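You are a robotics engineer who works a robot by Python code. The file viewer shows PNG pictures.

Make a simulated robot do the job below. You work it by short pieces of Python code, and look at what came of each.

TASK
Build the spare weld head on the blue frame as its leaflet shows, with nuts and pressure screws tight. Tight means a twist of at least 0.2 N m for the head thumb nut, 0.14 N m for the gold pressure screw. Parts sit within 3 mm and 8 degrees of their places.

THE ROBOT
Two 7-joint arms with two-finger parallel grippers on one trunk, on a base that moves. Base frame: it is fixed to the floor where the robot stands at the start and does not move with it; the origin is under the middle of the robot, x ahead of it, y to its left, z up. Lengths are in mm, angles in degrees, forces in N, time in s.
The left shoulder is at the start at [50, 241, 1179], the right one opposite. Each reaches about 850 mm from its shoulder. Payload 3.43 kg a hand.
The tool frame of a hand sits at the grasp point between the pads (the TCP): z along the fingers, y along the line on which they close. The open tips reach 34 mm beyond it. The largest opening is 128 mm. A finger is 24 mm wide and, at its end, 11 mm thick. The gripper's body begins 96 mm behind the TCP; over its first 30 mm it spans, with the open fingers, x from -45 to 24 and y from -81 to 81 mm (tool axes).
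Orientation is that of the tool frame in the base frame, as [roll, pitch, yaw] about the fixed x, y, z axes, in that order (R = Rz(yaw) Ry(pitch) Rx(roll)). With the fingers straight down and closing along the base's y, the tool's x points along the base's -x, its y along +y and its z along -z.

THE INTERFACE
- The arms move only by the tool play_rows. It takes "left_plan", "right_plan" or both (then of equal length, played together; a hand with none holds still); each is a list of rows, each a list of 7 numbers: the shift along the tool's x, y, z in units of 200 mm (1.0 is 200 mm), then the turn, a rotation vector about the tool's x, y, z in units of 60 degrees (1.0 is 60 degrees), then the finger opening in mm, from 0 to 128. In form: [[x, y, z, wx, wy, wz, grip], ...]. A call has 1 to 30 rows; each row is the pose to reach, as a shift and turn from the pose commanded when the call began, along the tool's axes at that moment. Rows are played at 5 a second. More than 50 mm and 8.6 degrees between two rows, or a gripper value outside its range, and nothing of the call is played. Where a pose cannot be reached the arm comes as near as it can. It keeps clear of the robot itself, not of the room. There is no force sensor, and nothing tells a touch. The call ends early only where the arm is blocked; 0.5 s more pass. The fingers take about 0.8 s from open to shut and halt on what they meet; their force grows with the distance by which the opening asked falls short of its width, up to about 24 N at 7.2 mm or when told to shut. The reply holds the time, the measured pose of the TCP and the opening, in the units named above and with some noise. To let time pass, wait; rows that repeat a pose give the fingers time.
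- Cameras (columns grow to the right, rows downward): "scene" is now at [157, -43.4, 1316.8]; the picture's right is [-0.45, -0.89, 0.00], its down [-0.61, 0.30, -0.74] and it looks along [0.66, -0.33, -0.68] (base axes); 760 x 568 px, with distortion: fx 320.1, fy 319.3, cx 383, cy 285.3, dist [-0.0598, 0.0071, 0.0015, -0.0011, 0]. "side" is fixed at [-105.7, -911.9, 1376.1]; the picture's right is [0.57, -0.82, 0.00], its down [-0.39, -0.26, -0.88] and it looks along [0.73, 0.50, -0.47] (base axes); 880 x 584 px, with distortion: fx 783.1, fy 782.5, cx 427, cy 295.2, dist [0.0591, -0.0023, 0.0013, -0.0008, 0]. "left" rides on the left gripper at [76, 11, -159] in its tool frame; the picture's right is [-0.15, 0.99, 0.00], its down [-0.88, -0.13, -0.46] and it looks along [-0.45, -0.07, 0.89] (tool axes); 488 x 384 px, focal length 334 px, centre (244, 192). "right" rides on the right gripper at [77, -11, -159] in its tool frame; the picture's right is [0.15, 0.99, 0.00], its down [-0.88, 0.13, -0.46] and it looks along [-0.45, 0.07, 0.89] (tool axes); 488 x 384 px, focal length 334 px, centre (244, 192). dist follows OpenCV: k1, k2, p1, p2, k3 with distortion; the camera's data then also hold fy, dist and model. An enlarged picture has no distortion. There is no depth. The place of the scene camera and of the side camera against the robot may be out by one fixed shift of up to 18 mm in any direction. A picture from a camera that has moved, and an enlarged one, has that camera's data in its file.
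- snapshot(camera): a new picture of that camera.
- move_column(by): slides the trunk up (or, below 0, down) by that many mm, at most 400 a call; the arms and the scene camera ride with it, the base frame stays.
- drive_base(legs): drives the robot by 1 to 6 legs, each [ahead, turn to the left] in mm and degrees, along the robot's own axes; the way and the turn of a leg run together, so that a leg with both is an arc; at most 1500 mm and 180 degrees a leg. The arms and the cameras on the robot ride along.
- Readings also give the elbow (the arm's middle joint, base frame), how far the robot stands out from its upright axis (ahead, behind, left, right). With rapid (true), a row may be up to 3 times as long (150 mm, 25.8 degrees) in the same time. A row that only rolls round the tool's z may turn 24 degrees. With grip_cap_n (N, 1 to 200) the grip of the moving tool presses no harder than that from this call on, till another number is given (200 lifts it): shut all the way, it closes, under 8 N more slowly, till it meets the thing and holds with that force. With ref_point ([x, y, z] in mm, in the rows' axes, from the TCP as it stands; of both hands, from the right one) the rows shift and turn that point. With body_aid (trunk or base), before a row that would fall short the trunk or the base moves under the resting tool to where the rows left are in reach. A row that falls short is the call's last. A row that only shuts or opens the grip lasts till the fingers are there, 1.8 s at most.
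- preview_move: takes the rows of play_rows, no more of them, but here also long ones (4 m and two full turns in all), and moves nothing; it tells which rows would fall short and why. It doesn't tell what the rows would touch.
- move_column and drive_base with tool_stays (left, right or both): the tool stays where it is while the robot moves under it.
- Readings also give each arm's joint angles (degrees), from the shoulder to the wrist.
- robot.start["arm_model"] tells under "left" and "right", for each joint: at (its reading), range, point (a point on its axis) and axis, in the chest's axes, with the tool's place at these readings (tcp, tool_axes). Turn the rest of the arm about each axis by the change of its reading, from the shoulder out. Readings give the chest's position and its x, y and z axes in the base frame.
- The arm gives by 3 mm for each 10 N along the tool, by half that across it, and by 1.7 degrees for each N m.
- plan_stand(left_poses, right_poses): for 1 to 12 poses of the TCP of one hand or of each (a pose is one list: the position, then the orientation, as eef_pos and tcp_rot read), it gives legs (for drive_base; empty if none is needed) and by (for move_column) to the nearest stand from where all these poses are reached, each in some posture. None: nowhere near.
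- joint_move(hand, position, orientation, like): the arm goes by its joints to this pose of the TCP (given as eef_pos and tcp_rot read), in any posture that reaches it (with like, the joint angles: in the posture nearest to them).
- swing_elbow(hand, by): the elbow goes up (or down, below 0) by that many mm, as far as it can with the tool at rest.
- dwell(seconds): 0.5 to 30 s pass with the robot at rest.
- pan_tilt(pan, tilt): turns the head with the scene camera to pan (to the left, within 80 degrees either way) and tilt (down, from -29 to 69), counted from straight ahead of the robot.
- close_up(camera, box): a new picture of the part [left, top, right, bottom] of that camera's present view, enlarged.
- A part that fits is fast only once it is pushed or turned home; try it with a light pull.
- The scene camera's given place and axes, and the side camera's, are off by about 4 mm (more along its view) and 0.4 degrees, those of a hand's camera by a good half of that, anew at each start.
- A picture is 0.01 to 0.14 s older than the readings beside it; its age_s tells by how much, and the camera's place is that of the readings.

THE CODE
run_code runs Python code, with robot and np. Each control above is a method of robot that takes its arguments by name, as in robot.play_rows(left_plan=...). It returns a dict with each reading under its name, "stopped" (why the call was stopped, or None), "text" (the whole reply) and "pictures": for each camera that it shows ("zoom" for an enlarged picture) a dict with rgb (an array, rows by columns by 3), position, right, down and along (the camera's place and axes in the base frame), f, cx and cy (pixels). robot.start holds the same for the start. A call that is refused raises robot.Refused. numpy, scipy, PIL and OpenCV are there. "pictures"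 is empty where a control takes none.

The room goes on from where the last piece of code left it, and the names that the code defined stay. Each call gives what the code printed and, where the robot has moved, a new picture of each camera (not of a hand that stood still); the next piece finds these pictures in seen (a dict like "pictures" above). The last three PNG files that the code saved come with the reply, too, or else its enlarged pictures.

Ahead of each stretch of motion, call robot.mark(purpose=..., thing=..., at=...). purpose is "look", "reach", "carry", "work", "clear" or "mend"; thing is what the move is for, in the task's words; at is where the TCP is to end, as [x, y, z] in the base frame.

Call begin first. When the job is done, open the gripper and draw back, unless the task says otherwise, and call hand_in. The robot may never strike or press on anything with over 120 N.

Request:
begin()

```text
The code runs in /workdir/runs/start0.
time: 0.0
left_eef_pos: [368.5, -58.0, 1176.0]
left_tcp_rot: [179.9, 0.0, -180.0]
left_gripper_width: 128.1
left_joint angles: [120.9, 1.6, -83.1, 79.4, -60.4, 102.0, -97.0]
left_elbow: [314.6, 231.6, 1339.0]
right_eef_pos: [270.5, -347.3, 1076.0]
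right_tcp_rot: [179.9, 0.0, -179.8]
right_gripper_width: 128.0
right_joint angles: [18.0, 107.9, 5.6, 133.2, 119.1, -95.0, 42.4]
right_elbow: [39.2, -534.7, 1279.6]
trunk travel left (down, up): [-350.0, 51.0]
robot x, y, heading: [-0.8, -3.2, 0.2]
stands out: [413.0, 280.0, 295.0, 608.0]
chest position: [-0.4, -0.1, 1178.6]
chest axes: [[1.0, 0.0, 0.0], [0.0, 1.0, 0.0], [0.0, 0.0, 1.0]]
head pan, tilt: [-26.5, 42.7]
at 0 s; pictures: scene, right, left, side
```

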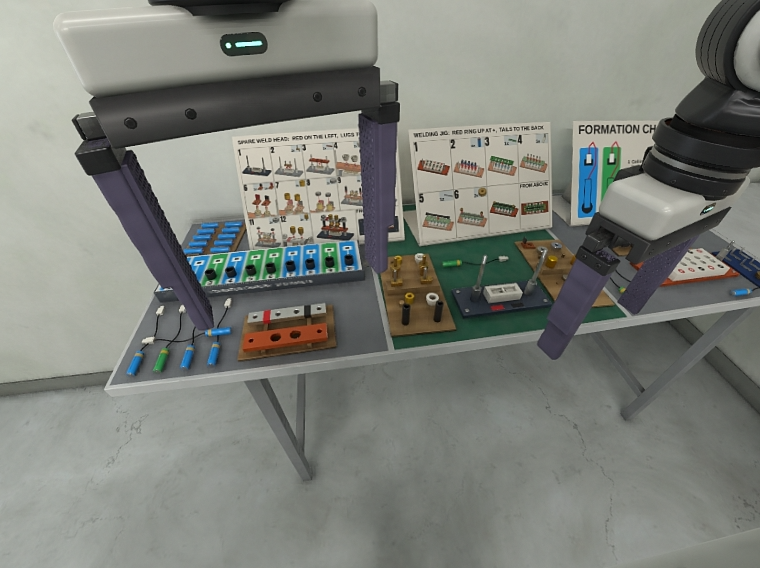

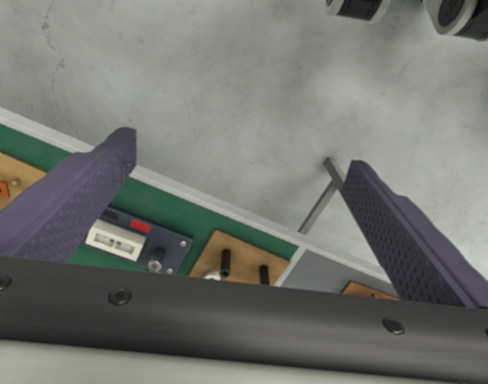

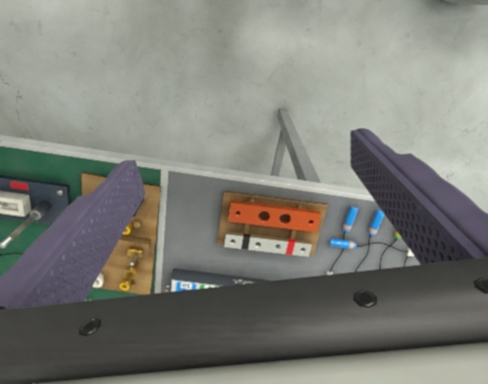

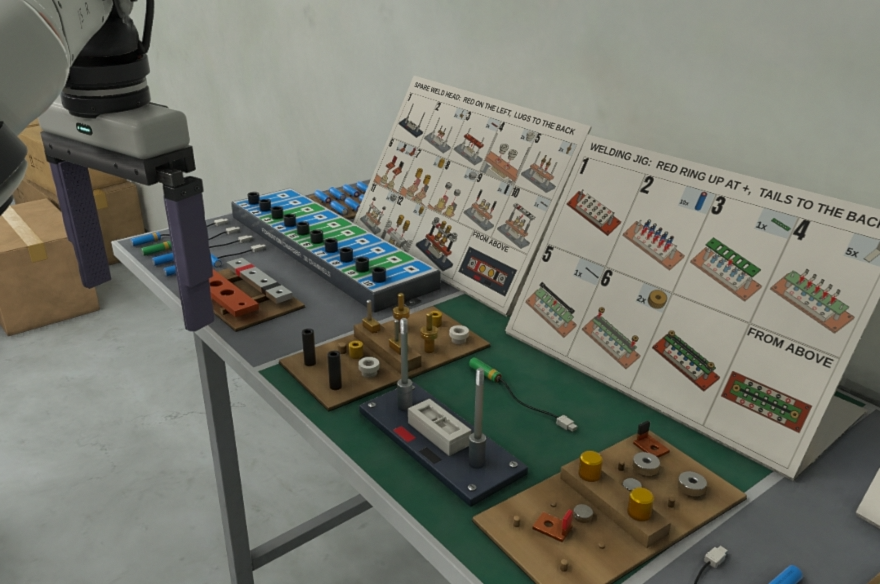

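```python
import json
print({k:(v if k not in('pictures','arm_model','text') else None) for k,v in robot.start.items()})
print(robot.start['arm_model'])
from PIL import Image
def save(p,name): Image.fromarray(p['rgb']).save(name)
r=robot.close_up(camera='side',box=[350,70,600,320]); save(r['pictures']['zoom'],'a.png')
print({k:v for k,v in r['pictures']['zoom'].items() if k!='rgb'}, r['pictures']['zoom']['rgb'].shape)
r=robot.close_up(camera='scene',box=[230,120,410,255]); save(r['pictures']['zoom'],'b.png')
```

```text
{'stopped': None, 'text': None, 'time': 0.0, 'left_eef_pos': [368.5, -58.0, 1176.0], 'left_tcp_rot': [179.9, 0.0, -180.0], 'left_gripper_width': 128.1, 'left_joint angles': [120.9, 1.6, -83.1, 79.4, -60.4, 102.0, -97.0], 'left_elbow': [314.6, 231.6, 1339.0], 'right_eef_pos': [270.5, -347.3, 1076.0], 'right_tcp_rot': [179.9, 0.0, -179.8], 'right_gripper_width': 128.0, 'right_joint angles': [18.0, 107.9, 5.6, 133.2, 119.1, -95.0, 42.4], 'right_elbow': [39.2, -534.7, 1279.6], 'trunk travel left (down, up)': [-350.0, 51.0], 'robot x, y, heading': [-0.8, -3.2, 0.2], 'stands out': [413.0, 280.0, 295.0, 608.0], 'chest position': [-0.4, -0.1, 1178.6], 'chest axes': [[1.0, 0.0, 0.0], [0.0, 1.0, 0.0], [0.0, 0.0, 1.0]], 'head pan, tilt': [-26.5, 42.7], 'pictures': None, 'arm_model': None}
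{'left': {'at': [120.89, 1.56, -83.13, 79.41, -60.4, 102.05, -97.04], 'range': [[-66.0, 170.0], [-23.0, 147.0], [-147.0, 147.0], [2.0, 144.0], [-164.0, 164.0], [-115.0, 115.0], [-172.0, 172.0]], 'point': [[50.0, 176.8, 0.0], [50.0, 241.2, 0.0], [129.8, 243.7, 47.7], [315.2, 229.7, 161.4], [343.7, 140.7, 191.1], [368.2, -57.2, 233.7], [368.2, -57.3, 178.7]], 'axis': [[0.0, -1.0, 0.0], [-0.5133, 0.0, 0.8582], [-0.8579, -0.0272, -0.5131], [0.5124, -0.1196, -0.8503], [-0.1201, 0.9705, -0.2089], [0.9924, 0.1228, -0.0002], [0.0001, 0.0002, 1.0]], 'slides': [False, False, False, False, False, False, False], 'tcp': [368.2, -57.3, -2.3], 'tool_axes': [[-1.0, -0.0002, 0.0001], [-0.0002, 1.0, -0.0002], [-0.0001, -0.0002, -1.0]]}, 'right': {'at': [17.99, 107.93, 5.58, 133.15, 119.08, -95.05, 42.41], 'range': [[-66.0, 170.0], [-23.0, 147.0], [-147.0, 147.0], [2.0, 144.0], [-164.0, 164.0], [-115.0, 115.0], [-172.0, 172.0]], 'point': [[50.0, -176.7, 0.0], [50.0, -241.1, 0.0], [41.2, -329.6, 27.2], [38.9, -535.5, 98.7], [120.6, -484.4, 116.8], [270.5, -347.2, 134.8], [270.5, -347.2, 79.8]], 'axis': [[0.0, -1.0, 0.0], [-0.9511, 0.0, -0.3089], [-0.0951, -0.9514, 0.2928], [-0.385, 0.3064, 0.8706], [0.7347, 0.6726, 0.0883], [0.6752, -0.7376, -0.0002], [0.0001, 0.0003, -1.0]], 'slides': [False, False, False, False, False, False, False], 'tcp': [270.5, -347.1, -101.2], 'tool_axes': [[-1.0, -0.0012, -0.0001], [-0.0012, 1.0, 0.0003], [0.0001, 0.0003, -1.0]]}}
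{'position': array([-105.7, -911.9, 1376.1]), 'right': array([ 0.566 , -0.8244,  0.    ]), 'down': array([-0.3855, -0.2647, -0.8839]), 'along': array([ 0.7287,  0.5003, -0.4676]), 'f': 1822.4, 'cx': 328.6, 'cy': 522.4, 'age_s': 0.118} (580, 880, 3)
at 0 s; pictures: a.png, b.png
```

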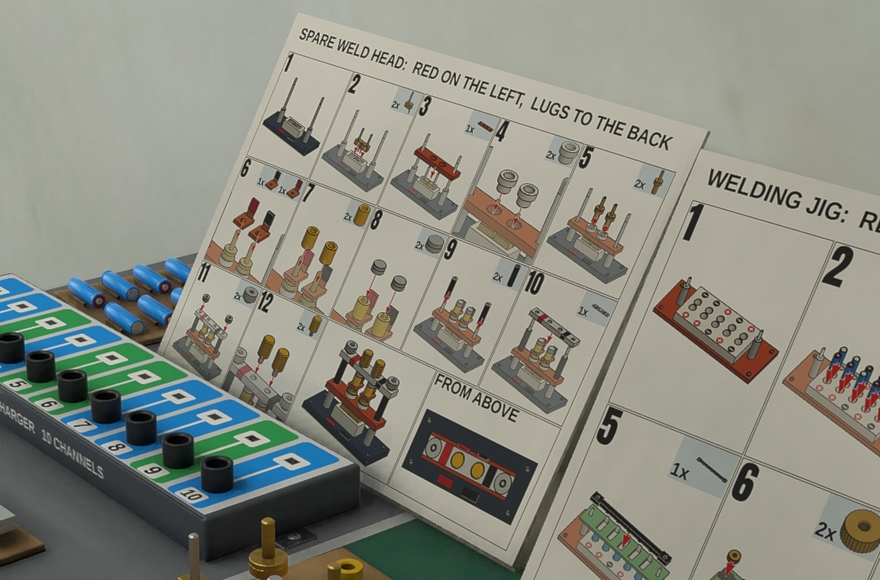

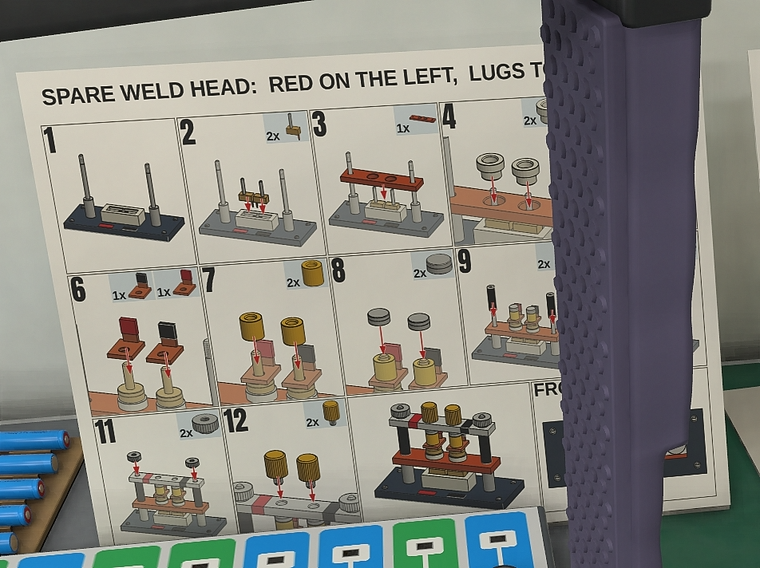

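```python
def cu(cam,box,name):
    r=robot.close_up(camera=cam,box=box); p=r['pictures']['zoom']; save(p,name); return p
cu('scene',[236,142,326,209],'a.png')
cu('scene',[296,140,386,207],'b.png')
cu('scene',[244,180,334,247],'c.png')
```

```text
at 0 s; pictures: a.png, b.png, c.png
```

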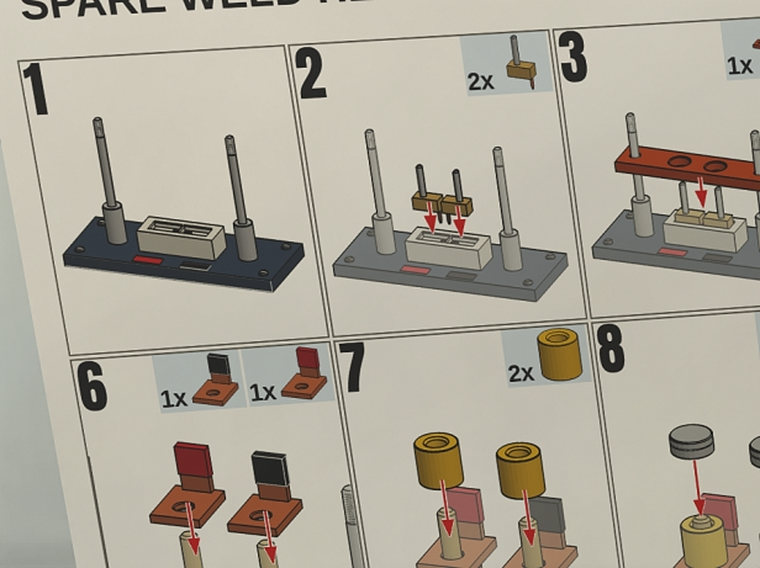

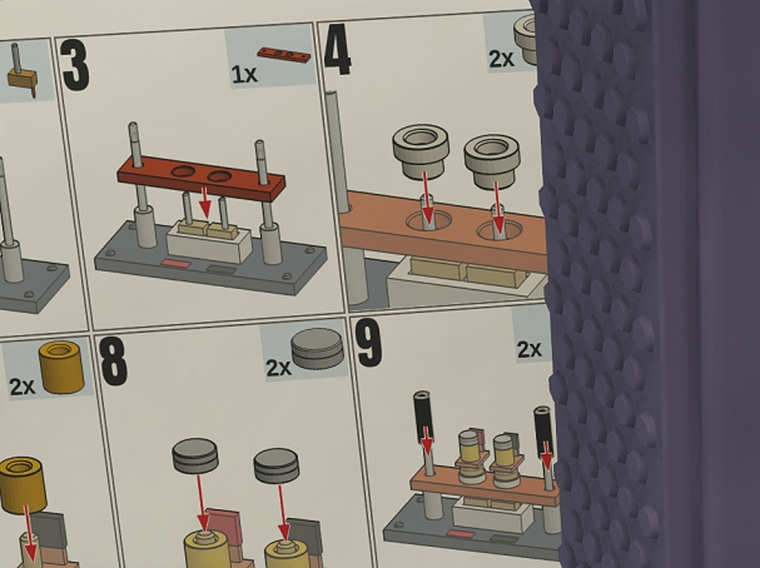

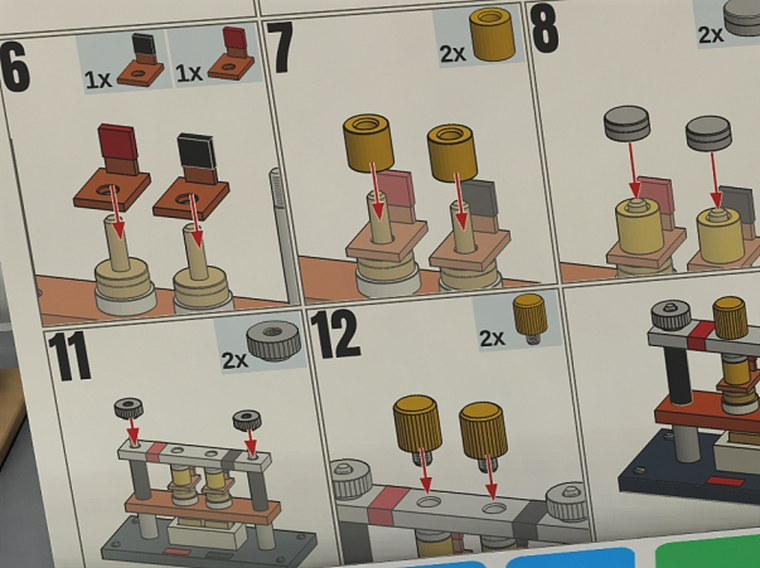

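```python
cu('side',[400,85,530,171],'a.png')
cu('side',[455,110,585,216],'b.png')
cu('side',[410,200,560,300],'c.png')
```

```text
at 0 s; pictures: a.png, b.png, c.png
```

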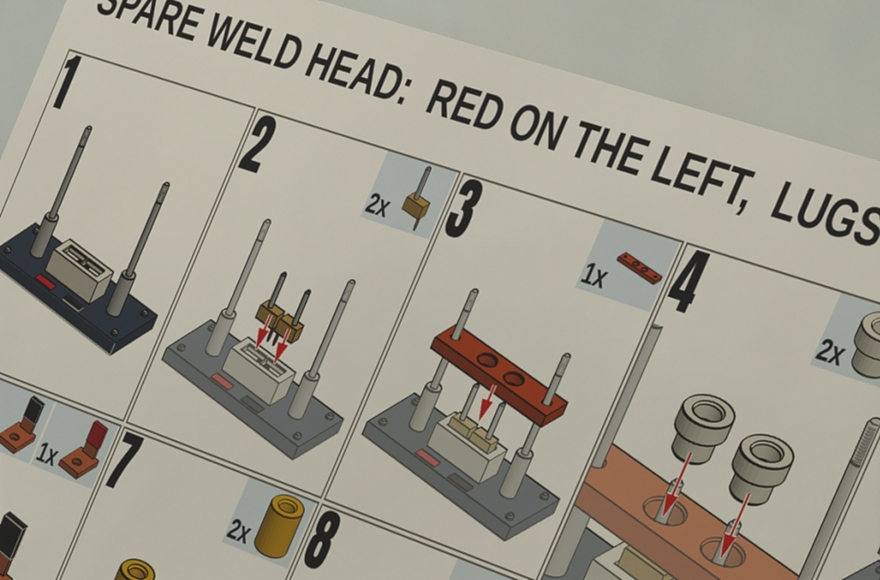

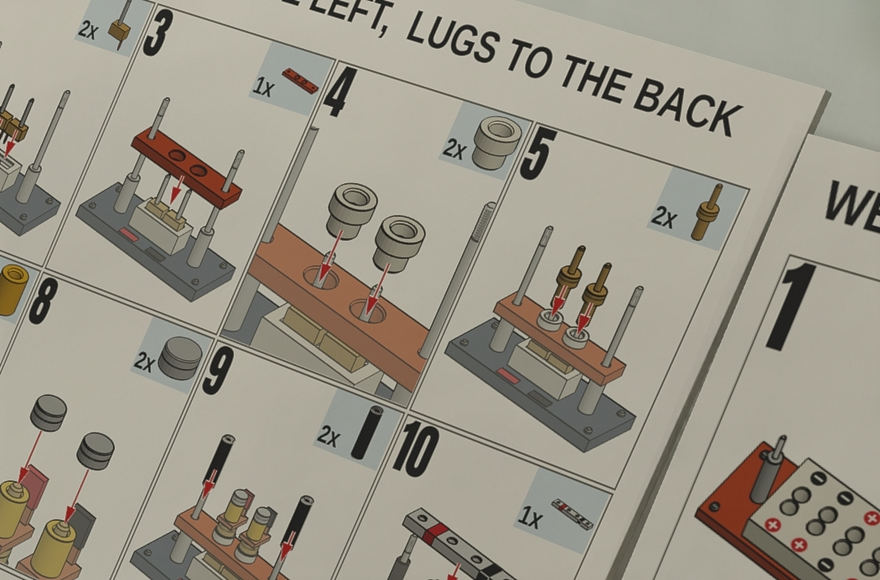

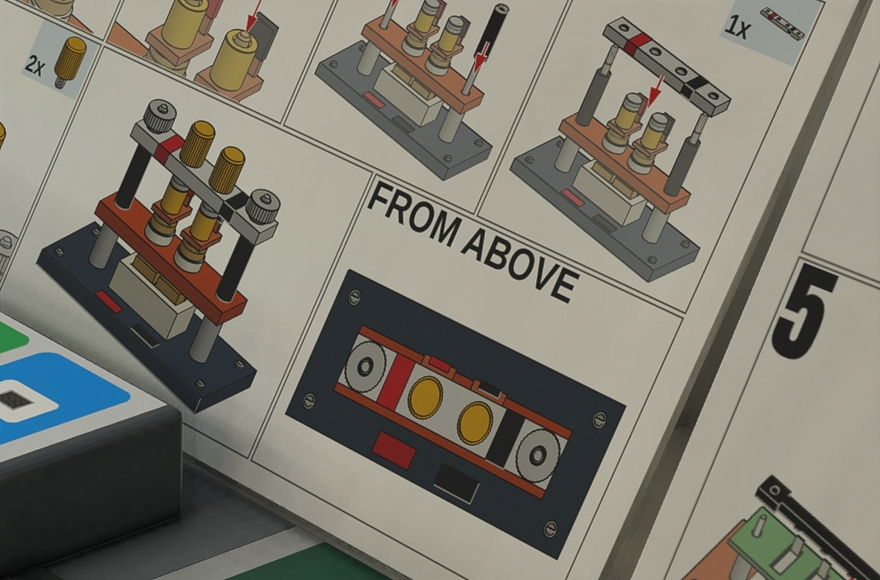

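```python
S1=cu('side',[270,280,500,420],'a.png')
S2=cu('side',[470,400,760,584],'b.png')
S3=cu('side',[350,305,560,510],'c.png')
```

```text
at 0 s; pictures: a.png, b.png, c.png
```

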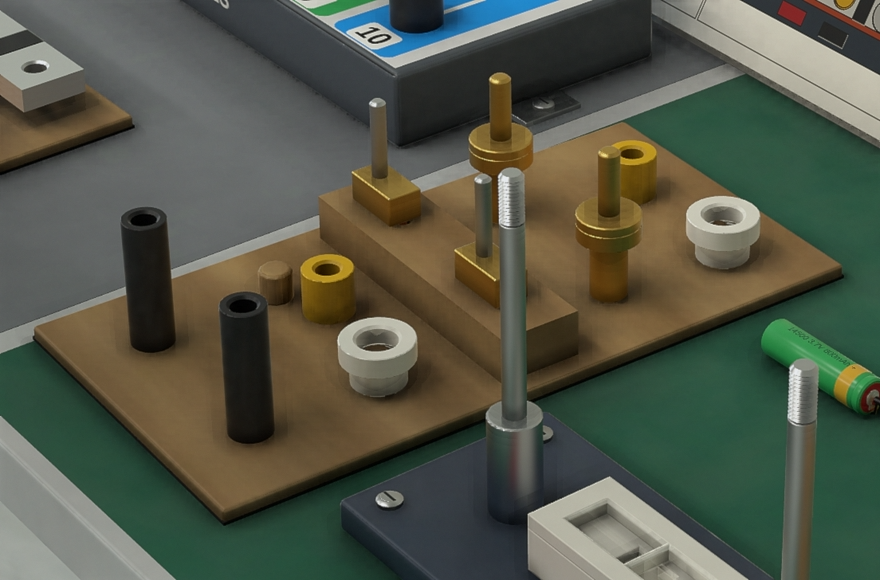

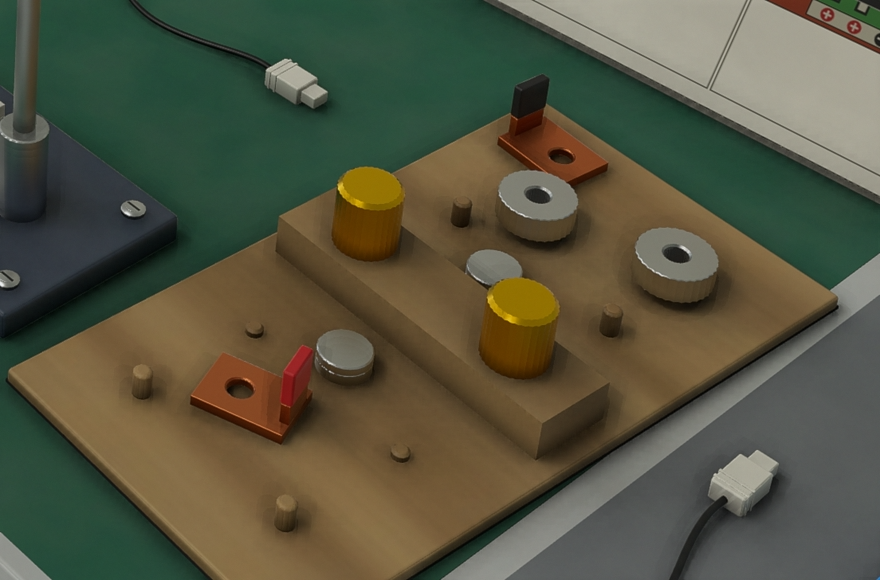

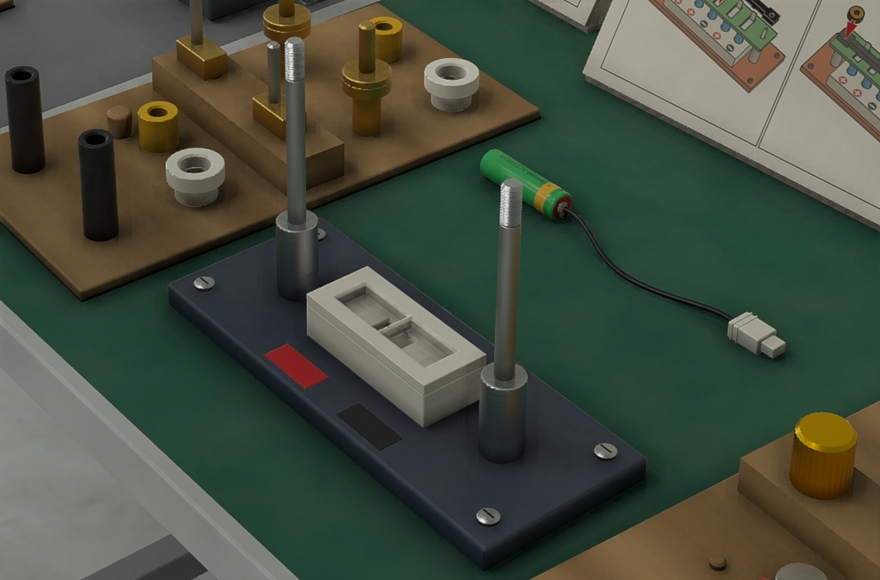

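```python
C1=cu('scene',[365,245,485,340],'a.png')
C2=cu('scene',[500,225,620,315],'b.png')
C3=cu('scene',[445,245,565,335],'c.png')
```

```text
at 0 s; pictures: a.png, b.png, c.png
```

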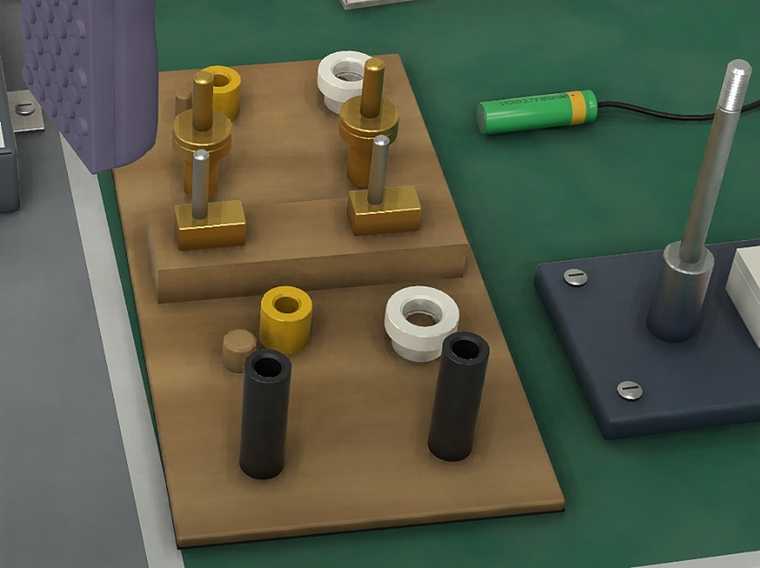

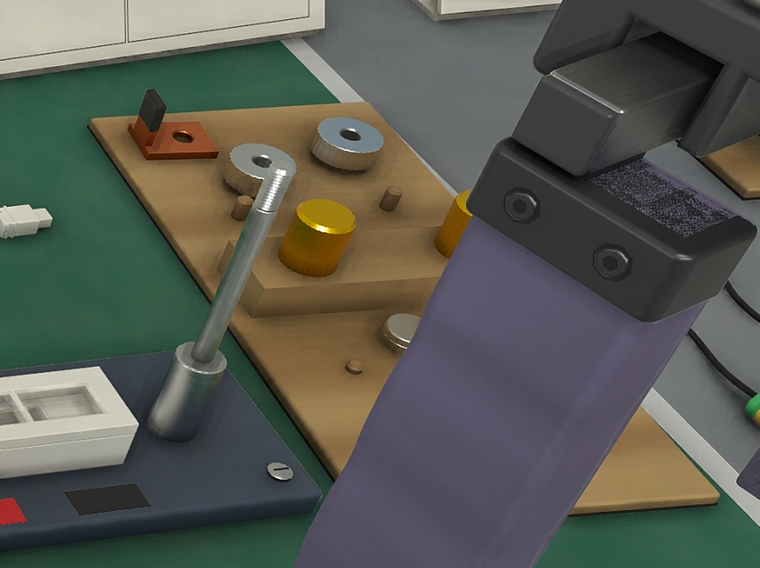

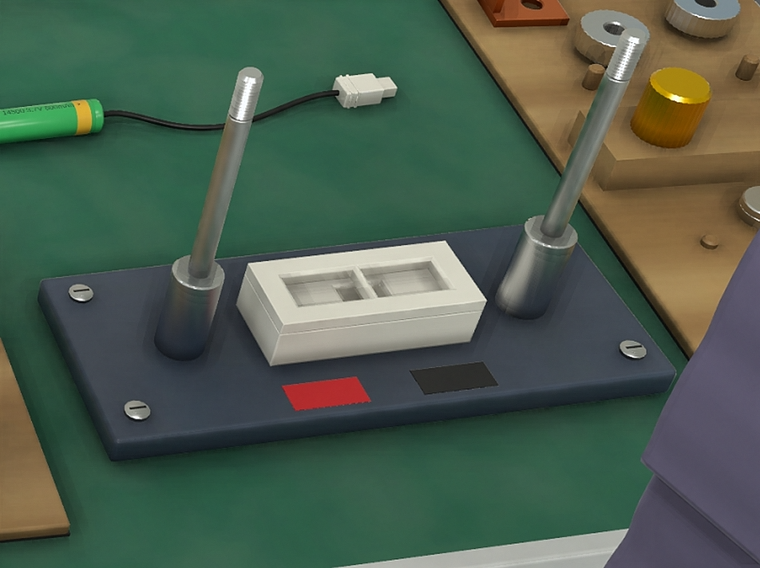

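```python
C4=cu('scene',[230,285,350,375],'a.png')
S4=cu('side',[190,240,330,335],'b.png')
L4=cu('left',[205,175,345,280],'c.png')
```

```text
at 0 s; pictures: a.png, b.png, c.png
```

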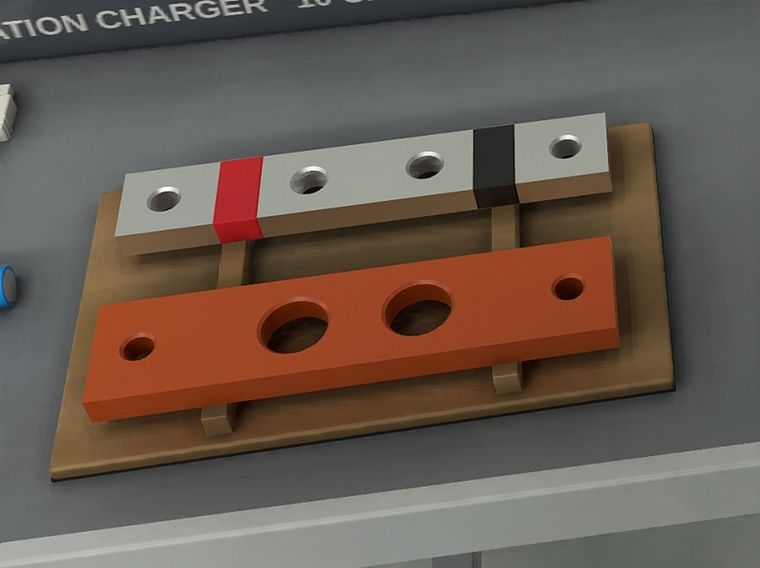

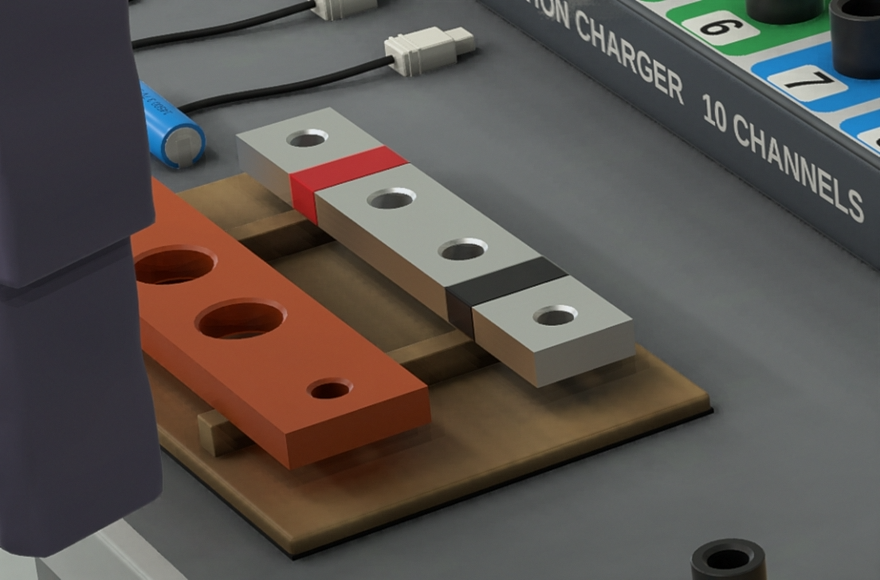

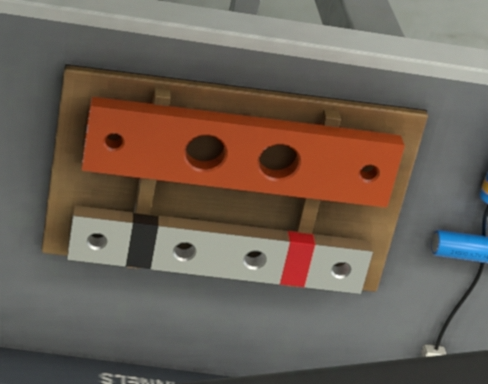

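```python
from scipy.spatial.transform import Rotation as Rot
np.set_printoptions(precision=1,suppress=True,linewidth=160)
def ray(p,u,v):
    d=np.array(p['along'])+np.array(p['right'])*(u-p['cx'])/p['f']+np.array(p['down'])*(v-p['cy'])/p.get('fy',p['f'])
    return np.array(p['position'],float),d/np.linalg.norm(d)
def proj(p,X):
    d=np.array(X,float)-np.array(p['position'])
    z=d@np.array(p['along'])
    return np.array([p['cx']+p['f']*(d@np.array(p['right']))/z,p['cy']+p.get('fy',p['f'])*(d@np.array(p['down']))/z]).T
def tri(*obs):
    A=np.zeros((3,3));b=np.zeros(3);rs=[]
    for p,u,v in obs:
        o,d=ray(p,u,v);M=np.eye(3)-np.outer(d,d);A+=M;b+=M@o;rs.append((o,M))
    X=np.linalg.solve(A,b)
    return X,[round(float(np.linalg.norm(M@(X-o))),1) for o,M in rs]
def onz(p,u,v,z):
    o,d=ray(p,u,v);return o+d*(z-o[2])/d[2]
F={
'postL':[(S1,511,173),(C1,739,65)],
'postR':[(S1,803,364),(C3,633,35)],
'elA':[(S1,378,101),(C1,201,153)],
'elB':[(S1,483,177),(C1,381,139)],
'plA':[(S1,500,76),(C1,204,75)],
'plB':[(S1,609,150),(C1,375,62)],
'spA':[(S1,144,217),(C1,267,366)],
'spB':[(S1,243,302),(C1,465,348)],
'slN':[(S1,327,266),(C1,286,303)],
'slF':[(S1,634,152),(C1,218,78)],
'buN':[(S1,377,338),(C1,422,309)],
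'buF':[(S1,723,213),(C1,346,69)],
'trayNL':[(S1,35,330),(C1,178,541)],
'trayNR':[(S1,225,514),(C1,564,504)],
'trayFR':[(S1,843,269),(C1,399,55)],
'scrFL':[(S3,204,282),(C3,137,409)],
'scrFR':[(S3,488,515),(C3,633,349)],
'nestFL':[(S3,307,293),(C3,281,324)],
'nestFR':[(S3,425,389),(C3,486,300)],
'nestBR':[(S3,486,354),(C3,445,241)],
'nestBL':[(S3,368,267),(C3,247,264)],
'nut1':[(S2,538,194),(C2,263,161)],
'nut2':[(S2,677,253),(C2,350,134)],
'screw1':[(S2,370,186),(C2,326,215)],
'lugK':[(S2,561,156),(C2,183,136)],
'topL':[(S4,307,138),(C4,164,199),(L4,341,270)],
'topR':[(S4,555,315),(C4,565,147),(L4,97,241)],
'redR':[(S4,330,388),(C4,568,287),(L4,114,141)],
}
for k,o in F.items():
    print(k,*tri(*o[:2]))
for k in ['topL','topR','redR']:
    print(k,*tri(*F[k]), tri(*F[k][1:]), tri(F[k][0],F[k][2]))
```

```text
postL [ 518.1 -450.6  933.3] [1.4, 1.4]
postR [ 477.6 -576.1  934.1] [1.6, 1.6]
elA [ 630.  -309.1  864.6] [1.8, 1.8]
elB [ 606.6 -373.2  865. ] [1.7, 1.7]
plA [ 671.8 -332.9  863.8] [1.6, 1.6]
plB [ 648.7 -396.9  864. ] [1.4, 1.4]
spA [ 533.2 -282.8  854.1] [2.4, 2.4]
spB [ 509.9 -347.   854.8] [2.4, 2.4]
slN [ 583.1 -321.1  822.9] [2.1, 2.1]
slF [ 714.2 -363.7  822.3] [1.5, 1.5]
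buN [ 557.  -364.3  823. ] [1.6, 1.6]
buF [ 695.  -415.6  822.4] [1.4, 1.4]
trayNL [ 516.7 -241.3  802.2] [2.4, 2.4]
trayNR [ 470.5 -369.   803.2] [2.6, 2.6]
trayFR [ 713.2 -456.2  803.6] [1.2, 1.2]
scrFL [ 497.  -415.7  813.1] [2.1, 2.1]
scrFR [ 440.  -592.7  814.5] [2.1, 2.1]
nestFL [ 494.3 -472.1  832.3] [2.0, 2.0]
nestFR [ 470.7 -545.4  832.1] [1.4, 1.4]
nestBR [ 500.6 -554.2  833.2] [1.9, 1.9]
nestBL [ 524.2 -482.1  831.9] [1.8, 1.8]
nut1 [ 577.9 -728.8  821.3] [1.1, 1.1]
nut2 [ 574.9 -779.3  821.5] [1.0, 1.0]
screw1 [ 518.7 -688.5  846.2] [1.3, 1.3]
lugK [ 616.4 -724.6  811.2] [0.7, 0.7]
topL [673.1  -2.6 822.3] [2.3, 2.3]
topR [ 635.7 -129.6  822.6] [2.3, 2.3]
redR [ 577.  -111.3  822.5] [2.5, 2.5]
topL [683.2   3.7 819.1] [2.0, 8.8, 9.0] (array([744.2,   9.4, 751.9]), [5.9, 5.9]) (array([689.5,   9.5, 817.9]), [4.0, 4.0])
topR [ 645.1 -124.5  819.4] [1.9, 8.8, 8.9] (array([ 703.6, -136.3,  749.2]), [5.3, 5.3]) (array([ 651.2, -119.5,  818.1]), [3.7, 3.7])
redR [ 585.8 -106.1  818.8] [1.7, 8.8, 8.6] (array([ 631.6, -114.5,  754.4]), [5.4, 5.4]) (array([ 591.6, -101. ,  817.5]), [3.2, 3.2])
at 0 s; pictures: none, as the robot has not moved
```

```python
import cv2
np.set_printoptions(precision=4,suppress=True,linewidth=160)
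for i in range(4):
    r=robot.snapshot(camera='left'); p=r['pictures']['left']
    print({k:v for k,v in p.items() if k!='rgb'})
    print({k:v for k,v in r.items() if k not in('pictures','text')})
print(r['text'])
sc=robot.start['pictures']['scene']; print({k:v for k,v in sc.items() if k!='rgb'})
def und(p,u,v):
    K=np.array([[p['f'],0,p['cx']],[0,p.get('fy',p['f']),p['cy']],[0,0,1]])
    q=cv2.undistortPoints(np.array([[[u,v]]],float),K,np.array(p['dist'],float),P=K)[0,0]
    return q
np.set_printoptions(precision=1,suppress=True,linewidth=160)
for nm,(u,v,z) in {'edgeL':(106,389,800),'edgeM':(392,353,800),'edgeR':(740,302,800),'legL':(307,479,0),'legR':(626,419,0),'leafTL':(232,137,1050)}.items():
    print(nm,onz(sc,*und(sc,u,v),z))
sd=robot.start['pictures']['side']
print('leaf1 TL',tri((sc,*und(sc,232,137)),(sd,*und(sd,414,76))))
print('leaf2 TL',tri((sc,*und(sc,408,130)),(sd,*und(sd,590,136))))
print('leaf2 BL',tri((sc,*und(sc,419,245)),(sd,*und(sd,506,333))))
print('leaf2 BR',tri((sc,*und(sc,552,228)),(sd,*und(sd,795,478))))
```

```text
{'position': array([ 291.2,  -45.8, 1336.8]), 'right': array([ 0.1457,  0.9894, -0.0003]), 'down': array([ 0.8801, -0.1295,  0.4567]), 'along': array([ 0.4518, -0.0669, -0.8896]), 'f': 334.5, 'cx': 244.0, 'cy': 192.0, 'age_s': 0.038}
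{'stopped': None, 'taken': ''}
{'position': array([ 291.2,  -45.8, 1336.8]), 'right': array([ 0.1457,  0.9894, -0.0003]), 'down': array([ 0.8801, -0.1295,  0.4567]), 'along': array([ 0.4518, -0.0669, -0.8896]), 'f': 334.5, 'cx': 244.0, 'cy': 192.0, 'age_s': 0.038}
{'stopped': None, 'taken': ''}
{'position': array([ 291.2,  -45.8, 1336.8]), 'right': array([ 0.1457,  0.9894, -0.0003]), 'down': array([ 0.8801, -0.1295,  0.4567]), 'along': array([ 0.4518, -0.0669, -0.8896]), 'f': 334.5, 'cx': 244.0, 'cy': 192.0, 'age_s': 0.038}
{'stopped': None, 'taken': ''}
{'position': array([ 291.2,  -45.8, 1336.8]), 'right': array([ 0.1457,  0.9894, -0.0003]), 'down': array([ 0.8801, -0.1295,  0.4567]), 'along': array([ 0.4518, -0.0669, -0.8896]), 'f': 334.5, 'cx': 244.0, 'cy': 192.0, 'age_s': 0.038}
{'stopped': None, 'taken': ''}
taken
{'position': array([ 157. ,  -43.4, 1316.8]), 'right': array([-0.4466, -0.8948,  0.    ]), 'down': array([-0.6063,  0.3026, -0.7354]), 'along': array([ 0.658 , -0.3284, -0.6776]), 'f': 320.1, 'cx': 383.0, 'cy': 285.3, 'fy': 319.3, 'dist': array([-0.0598,  0.0071,  0.0015, -0.0011,  0.    ]), 'model': 'radial', 'age_s': 0.036}
edgeL [634.9 283.1 800. ]
edgeM [ 477.2 -222.8  800. ]
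edgeR [  219.  -1046.2   800. ]
legL [610.4  45.1   0. ]
legR [  206.5 -1240.4     0. ]
leafTL [1108.9  -76.  1050. ]
leaf1 TL (array([1072. ,  -74.7, 1061. ]), [0.6, 0.6])
leaf2 TL (array([ 909.1, -491.5, 1060.2]), [0.7, 0.7])
leaf2 BL (array([ 760.2, -455.7,  800.9]), [0.6, 0.6])
leaf2 BR (array([ 657.8, -862.6,  805.9]), [2.2, 2.2])
at 0 s; pictures: none, as the robot has not moved
```

```python
def zoom(cam,box):
    return robot.close_up(camera=cam,box=[int(b) for b in box])['pictures']['zoom']
T0={'side':[], 'scene':[]}
for x in range(190,700,110):
    for y in range(240,520,70):
        T0['side'].append(zoom('side',[x,min(y,487),x+147,min(y,487)+97]))
for x in (230,300,365,430,500):
    for y in (225,280):
        T0['scene'].append(zoom('scene',[x,y,x+127,y+95]))
print(len(T0['side']),T0['side'][0]['f'],T0['scene'][0]['f'])
a=cu('side',[385,380,505,460],'a.png')
b=cu('side',[20,150,260,340],'b.png')
c=cu('side',[340,285,470,370],'c.png')
```

```text
20 4685.3 1881.2
at 0 s; pictures: a.png, b.png, c.png
```

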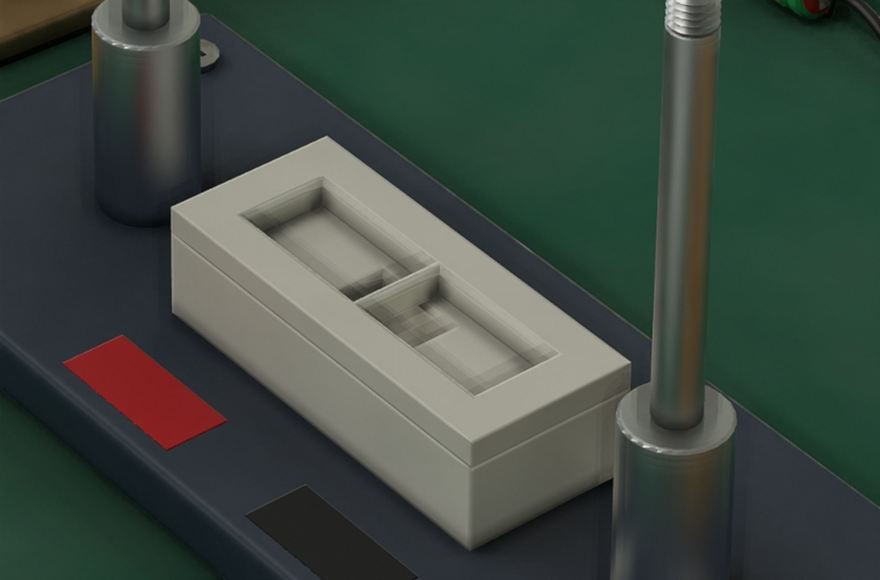

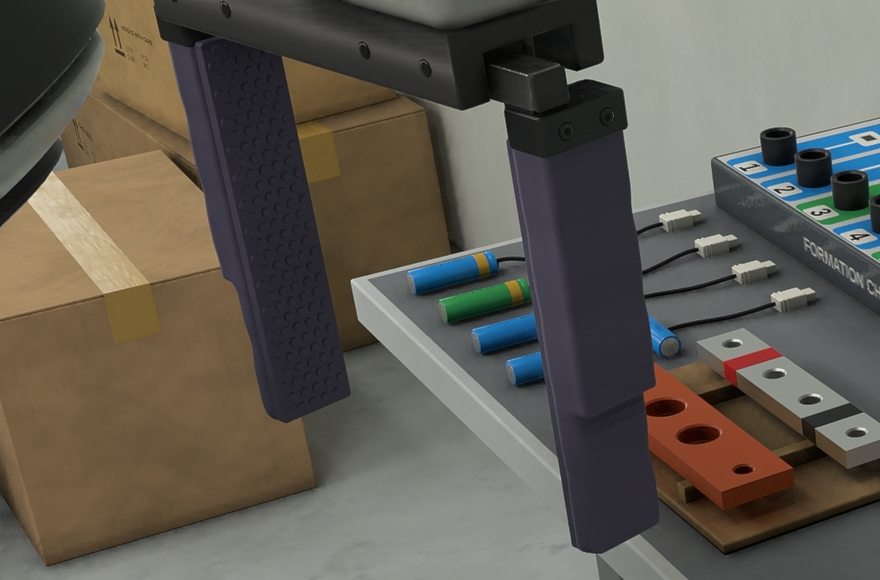

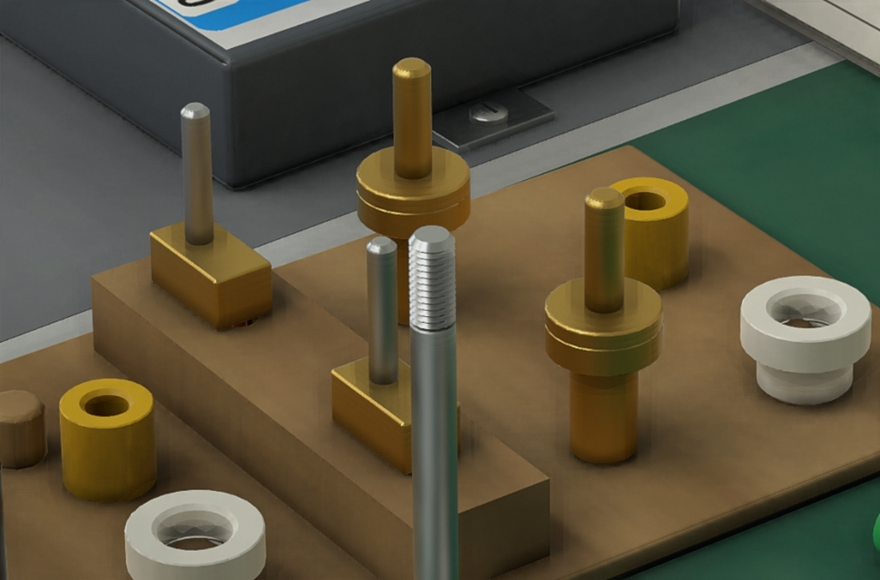

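```python
from scipy.optimize import least_squares
AM=robot.start['arm_model']
def fk(h,q,full=False):
    m=AM[h];R=np.eye(3);t=np.zeros(3);pts=[]
    for i in range(7):
        a=np.array(m['axis'][i]);a=a/np.linalg.norm(a);p=np.array(m['point'][i])
        pts.append(R@p+t)
        Ri=Rot.from_rotvec(a*np.radians(q[i]-m['at'][i])).as_matrix()
        t=R@(p-Ri@p)+t;R=R@Ri
    P=R@np.array(m['tcp'])+t;Q=R@np.array(m['tool_axes']).T
    return (P,Q,pts) if full else (P,Q)
def Rdown(phi):
    c,s=np.cos(np.radians(phi)),np.sin(np.radians(phi))
    x=np.array([c,s,0]);z=np.array([0,0,-1.]);return np.array([x,np.cross(z,x),z]).T
def ikstep(h,q0,P,Q):
    rg=np.array(AM[h]['range'])
    def f(q):
        p,r=fk(h,q)
        return np.r_[p-P,np.degrees(Rot.from_matrix(r@Q.T).as_rotvec())*3,0.02*(q-q0)]
    s=least_squares(f,np.clip(q0,rg[:,0]+1e-3,rg[:,1]-1e-3),bounds=(rg[:,0],rg[:,1]))
    return s.x,np.linalg.norm(s.fun[:6])
def walk(h,q,P0,ph0,P1,ph1,n=8):
    for s in np.linspace(0,1,n+1)[1:]:
        q,e=ikstep(h,q,P0+(P1-P0)*s,Rdown(ph0+(ph1-ph0)*s))
    return q,e
def tbl(u,w,z,u0=60,w0=-400,dz=-80): return np.array([w-w0,u-u0,z-1178.6-dz])
for dz in (0,-100):
  print('dz',dz)
  q=np.array(AM['left']['at']);P=np.array(AM['left']['tcp']);ph=180
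  for nm,(u,w,z,p) in {'elA':(236,65,865,270),'nest':(15,0,870,270),'elB':(168,63,865,270),'nest2':(-15,0,870,450),'bar':(470,-40,850,270),'barpl':(0,0,980,270),'slF':(210,160,850,180),'postR':(-66,0,1000,180),'top':(0,0,990,270)}.items():
    P1=tbl(u,w,z,dz=dz);q,e=walk('left',q,P,ph,P1,p);P,ph=P1,p;print(nm,q,round(e,1),fk('left',q,1)[2][3])
  q=np.array(AM['right']['at']);P=np.array(AM['right']['tcp']);ph=180
  for nm,(u,w,z,p) in {'lugK':(-165,175,865,270),'pl':(19,0,940,180),'nut2':(-230,158,850,180),'postL':(66,0,970,180),'postL2':(66,0,970,380),'postL3':(66,0,970,60)}.items():
    P1=tbl(u,w,z,dz=dz);q,e=walk('right',q,P,ph,P1,p);P,ph=P1,p;print(nm,q,round(e,1),fk('right',q,1)[2][3])
```

```text
dz 0
elA [  97.8   36.4 -114.7   98.9  -86.6   69.4  -29.6] 0.0 [309.  410.7  27. ]
nest [  95.1    2.9 -108.8   90.5  -84.8   71.5   -4.1] 0.0 [359.9 237.9  20.9]
elB [  96.4   26.  -112.6   95.2  -85.8   69.9  -22.7] 0.0 [335.8 360.6  24.3]
nest2 [ 106.3   -8.  -122.    84.9  -67.8   59.1  172. ] 0.0 [345.4 181.1  75.2]
bar [ 124.8   78.7 -147.   114.2  -93.4   66.7  -57. ] 0.0 [118.5 543.   27.1]
barpl [ 114.9   -0.4 -110.8   89.   -63.3   71.5   -9.7] 0.0 [334.2 220.3 123.8]
slF [  93.6   20.9 -115.1   68.7  -77.6   69.2 -135.2] 0.0 [346.1 334.8   9.8]
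postR [ 109.6  -10.6 -102.    74.3  -66.9   80.9  -99. ] 0.0 [335.1 164.9  97. ]
top [ 119.8   -1.8 -114.5   88.7  -57.2   68.7  -12.4] 0.0 [322.6 213.1 146.3]
lugK [-66.  147.   38.7  86.9 115.5 -45.6 -52.9] 45.0 [ 300.1 -399.5   94.3]
pl [-66.  147.   63.6 118.1 101.4 -57.   78.7] 50.9 [ 300.1 -395.   101.6]
nut2 [-66.  147.   31.3  82.5 122.1 -46.2  27.6] 24.4 [ 299.7 -401.3   92.5]
postL [-66.  147.   69.  118.5 103.1 -55.9  80.4] 73.7 [ 299.7 -394.3  103.4]
postL2 [ -66.   147.    69.   118.5  103.1  -55.9 -119.6] 73.7 [ 299.7 -394.3  103.4]
postL3 [-66.  147.   64.1 109.3 120.6 -53.6 172. ] 90.1 [ 300.  -394.9  101.8]
dz -100
elA [ 108.3   38.2 -110.   100.6  -77.3   79.3  -31.4] 0.0 [294.4 418.2  73.7]
nest [ 107.2    4.3 -103.9   91.9  -72.9   77.4   -6.4] 0.0 [348.2 245.1  87. ]
elB [ 107.2   27.6 -108.3   96.9  -75.9   78.5  -24.6] 0.0 [322.7 368.1  77.7]
nest2 [ 122.6   -7.7 -121.4   86.3  -50.3   62.3  164.4] 0.0 [312.4 182.5 155.6]
bar [ 132.    84.2 -132.9  117.   -87.    87.3  -58.8] 0.0 [ 93.3 548.1  20.6]
barpl [ 124.4    0.5 -105.5   83.5  -53.7   81.3  -14.7] 0.0 [308.9 224.6 170.8]
slF [ 102.1   23.3 -109.5   71.6  -74.6   79.9 -134.9] 0.0 [337.2 346.3  54.7]
postR [ 118.4  -11.1  -95.6   66.9  -60.1   91.2 -103.1] 0.0 [315.1 162.  141.2]
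top [ 129.2   -0.8 -109.9   82.6  -47.6   79.2  -18. ] 0.0 [294.3 218.1 190.6]
lugK [-66.  147.   54.5  78.4 114.6 -69.  -54.4] 19.3 [ 300.4 -396.3   98.8]
pl [-66.  147.   80.8 112.8 109.4 -75.8  77.6] 39.2 [ 298.6 -393.4  107.2]
nut2 [-66.  144.9  48.8  74.3 117.4 -71.3  27.5] 0.0 [ 295.1 -406.9   94.7]
postL [-66.  147.   85.1 113.1 110.6 -72.3  79.4] 66.3 [ 298.1 -393.3  108.6]
postL2 [ -66.   147.    85.2  113.1  110.6  -72.3 -120.6] 66.4 [ 298.1 -393.3  108.6]
postL3 [-56.5 147.   69.9 106.9 128.8 -63.4 172. ] 86.7 [ 279.  -394.2  143.6]
at 0 s; pictures: none, as the robot has not moved
```

```python
robot.mark(purpose='reach',thing='electrode for the spare weld head',at=[486,-474,1176])
r=robot.drive_base(legs=[[0,-63.8],[345,0],[0,46.4]])
print(r['text'])
r=robot.pan_tilt(pan=-3,tilt=58)
print(r['text']); last=r
```

```text
time: 7.3
left_eef_pos: [479.2, -485.5, 1176.3]
left_tcp_rot: [180.0, -0.1, 161.8]
left_gripper_width: 128.1
left_joint angles: [120.8, 1.6, -83.1, 79.6, -60.4, 102.0, -97.0]
left_elbow: [519.3, -194.3, 1338.6]
right_eef_pos: [295.0, -730.2, 1076.7]
right_tcp_rot: [180.0, 0.1, 161.7]
right_gripper_width: 128.0
right_joint angles: [17.8, 108.0, 5.7, 133.1, 119.0, -95.0, 42.4]
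right_elbow: [16.3, -837.0, 1275.9]
trunk travel left (down, up): [-350.0, 51.0]
robot x, y, heading: [150.0, -316.8, -18.5]
stands out: [413.0, 280.0, 295.0, 608.0]
chest position: [148.8, -315.1, 1179.2]
chest axes: [[0.9493, -0.3144, 0.0001], [0.3144, 0.9493, 0.0003], [-0.0002, -0.0002, 1.0]]
head pan, tilt: [-26.5, 42.7]
time: 8.5
left_eef_pos: [479.6, -485.1, 1176.2]
left_tcp_rot: [180.0, -0.1, 161.8]
left_gripper_width: 128.1
left_joint angles: [120.8, 1.6, -83.1, 79.5, -60.4, 102.0, -97.0]
left_elbow: [519.3, -194.3, 1338.6]
right_eef_pos: [295.4, -729.9, 1076.8]
right_tcp_rot: [180.0, 0.0, 161.9]
right_gripper_width: 128.0
right_joint angles: [17.8, 107.9, 5.7, 133.2, 119.0, -94.9, 42.4]
right_elbow: [15.7, -836.7, 1279.6]
trunk travel left (down, up): [-350.0, 51.0]
robot x, y, heading: [150.0, -316.8, -18.5]
stands out: [413.0, 280.0, 295.0, 608.0]
chest position: [149.0, -314.9, 1179.2]
chest axes: [[0.9494, -0.3141, 0.0], [0.3141, 0.9494, 0.0], [0.0, 0.0, 1.0]]
head pan, tilt: [-3.1, 58.1]
at 9 s; pictures: scene, right, left, side
```

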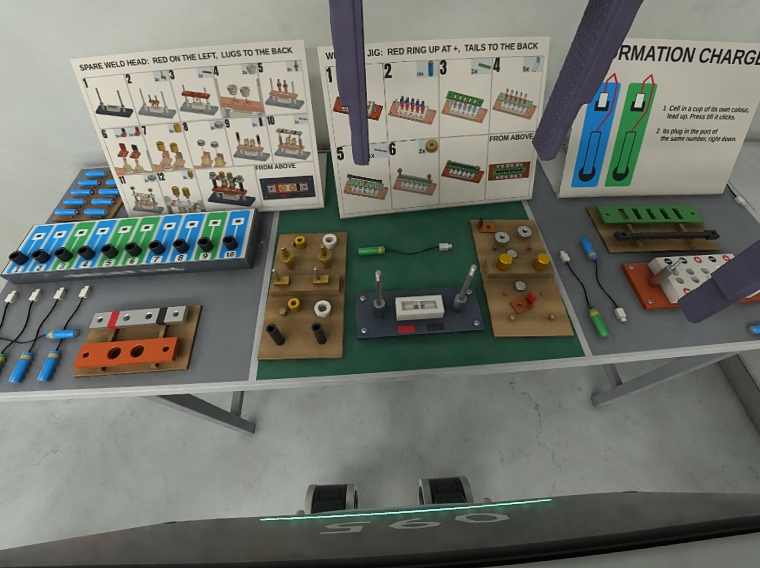

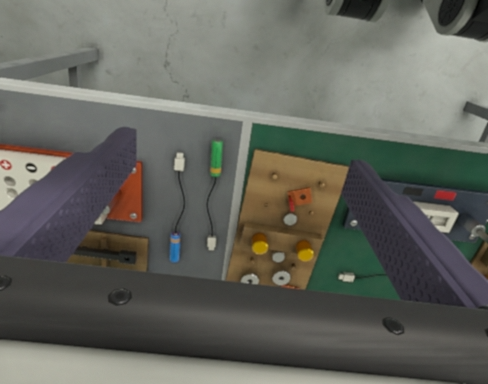

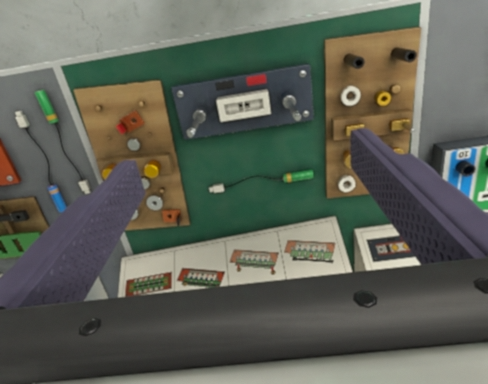

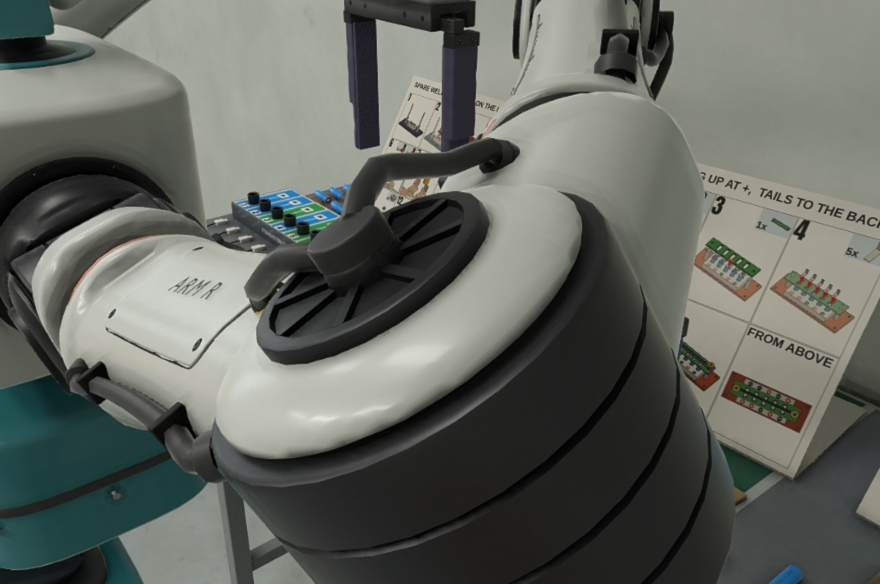

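```python
D1=cu('scene',[355,250,485,347],'a.png')
D2=cu('left',[165,50,325,176],'b.png')
D3=cu('right',[330,165,488,289],'c.png')
for k in ['left','right']:
    print(k,{kk:v for kk,v in seen[k].items() if kk!='rgb'})
def Rof(rpy): return Rot.from_euler('xyz',rpy,degrees=True).as_matrix()
np.set_printoptions(precision=2,suppress=True,linewidth=160)
for src,pics in ((robot.start,robot.start['pictures']),(last,seen)):
  for h in ['left','right']:
    R=Rof(src[h+'_tcp_rot']);p=pics[h]
    print(h,R.T@(p['position']-np.array(src[h+'_eef_pos'])),R.T@p['along']*100,R.T@p['right']*100)
```

```text
left {'position': array([ 409.5, -449.3, 1336.5]), 'right': array([ 0.4,  0.9, -0. ]), 'down': array([ 0.8, -0.4,  0.5]), 'along': array([ 0.4, -0.2, -0.9]), 'f': 334.5, 'cx': 244.0, 'cy': 192.0, 'age_s': 0.052}
right {'position': array([ 219.4, -716.6, 1236.2]), 'right': array([0.2, 1. , 0. ]), 'down': array([ 0.9, -0.2,  0.5]), 'along': array([ 0.4, -0.1, -0.9]), 'f': 334.5, 'cx': 244.0, 'cy': 192.0, 'age_s': 0.048}
left [  77.3    12.48 -160.78] [-45.18  -6.85  88.95] [-14.57  98.94   0.2 ]
right [  76.74  -10.85 -160.32] [-45.06   6.51  89.03] [14.4  98.96  0.06]
left [  78.05   12.11 -160.16] [-45.21  -6.83  88.93] [-14.83  98.9    0.05]
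right [  76.37  -10.97 -159.4 ] [-45.06   6.65  89.02] [14.41 98.96 -0.1 ]
at 9 s; pictures: a.png, b.png, c.png
```

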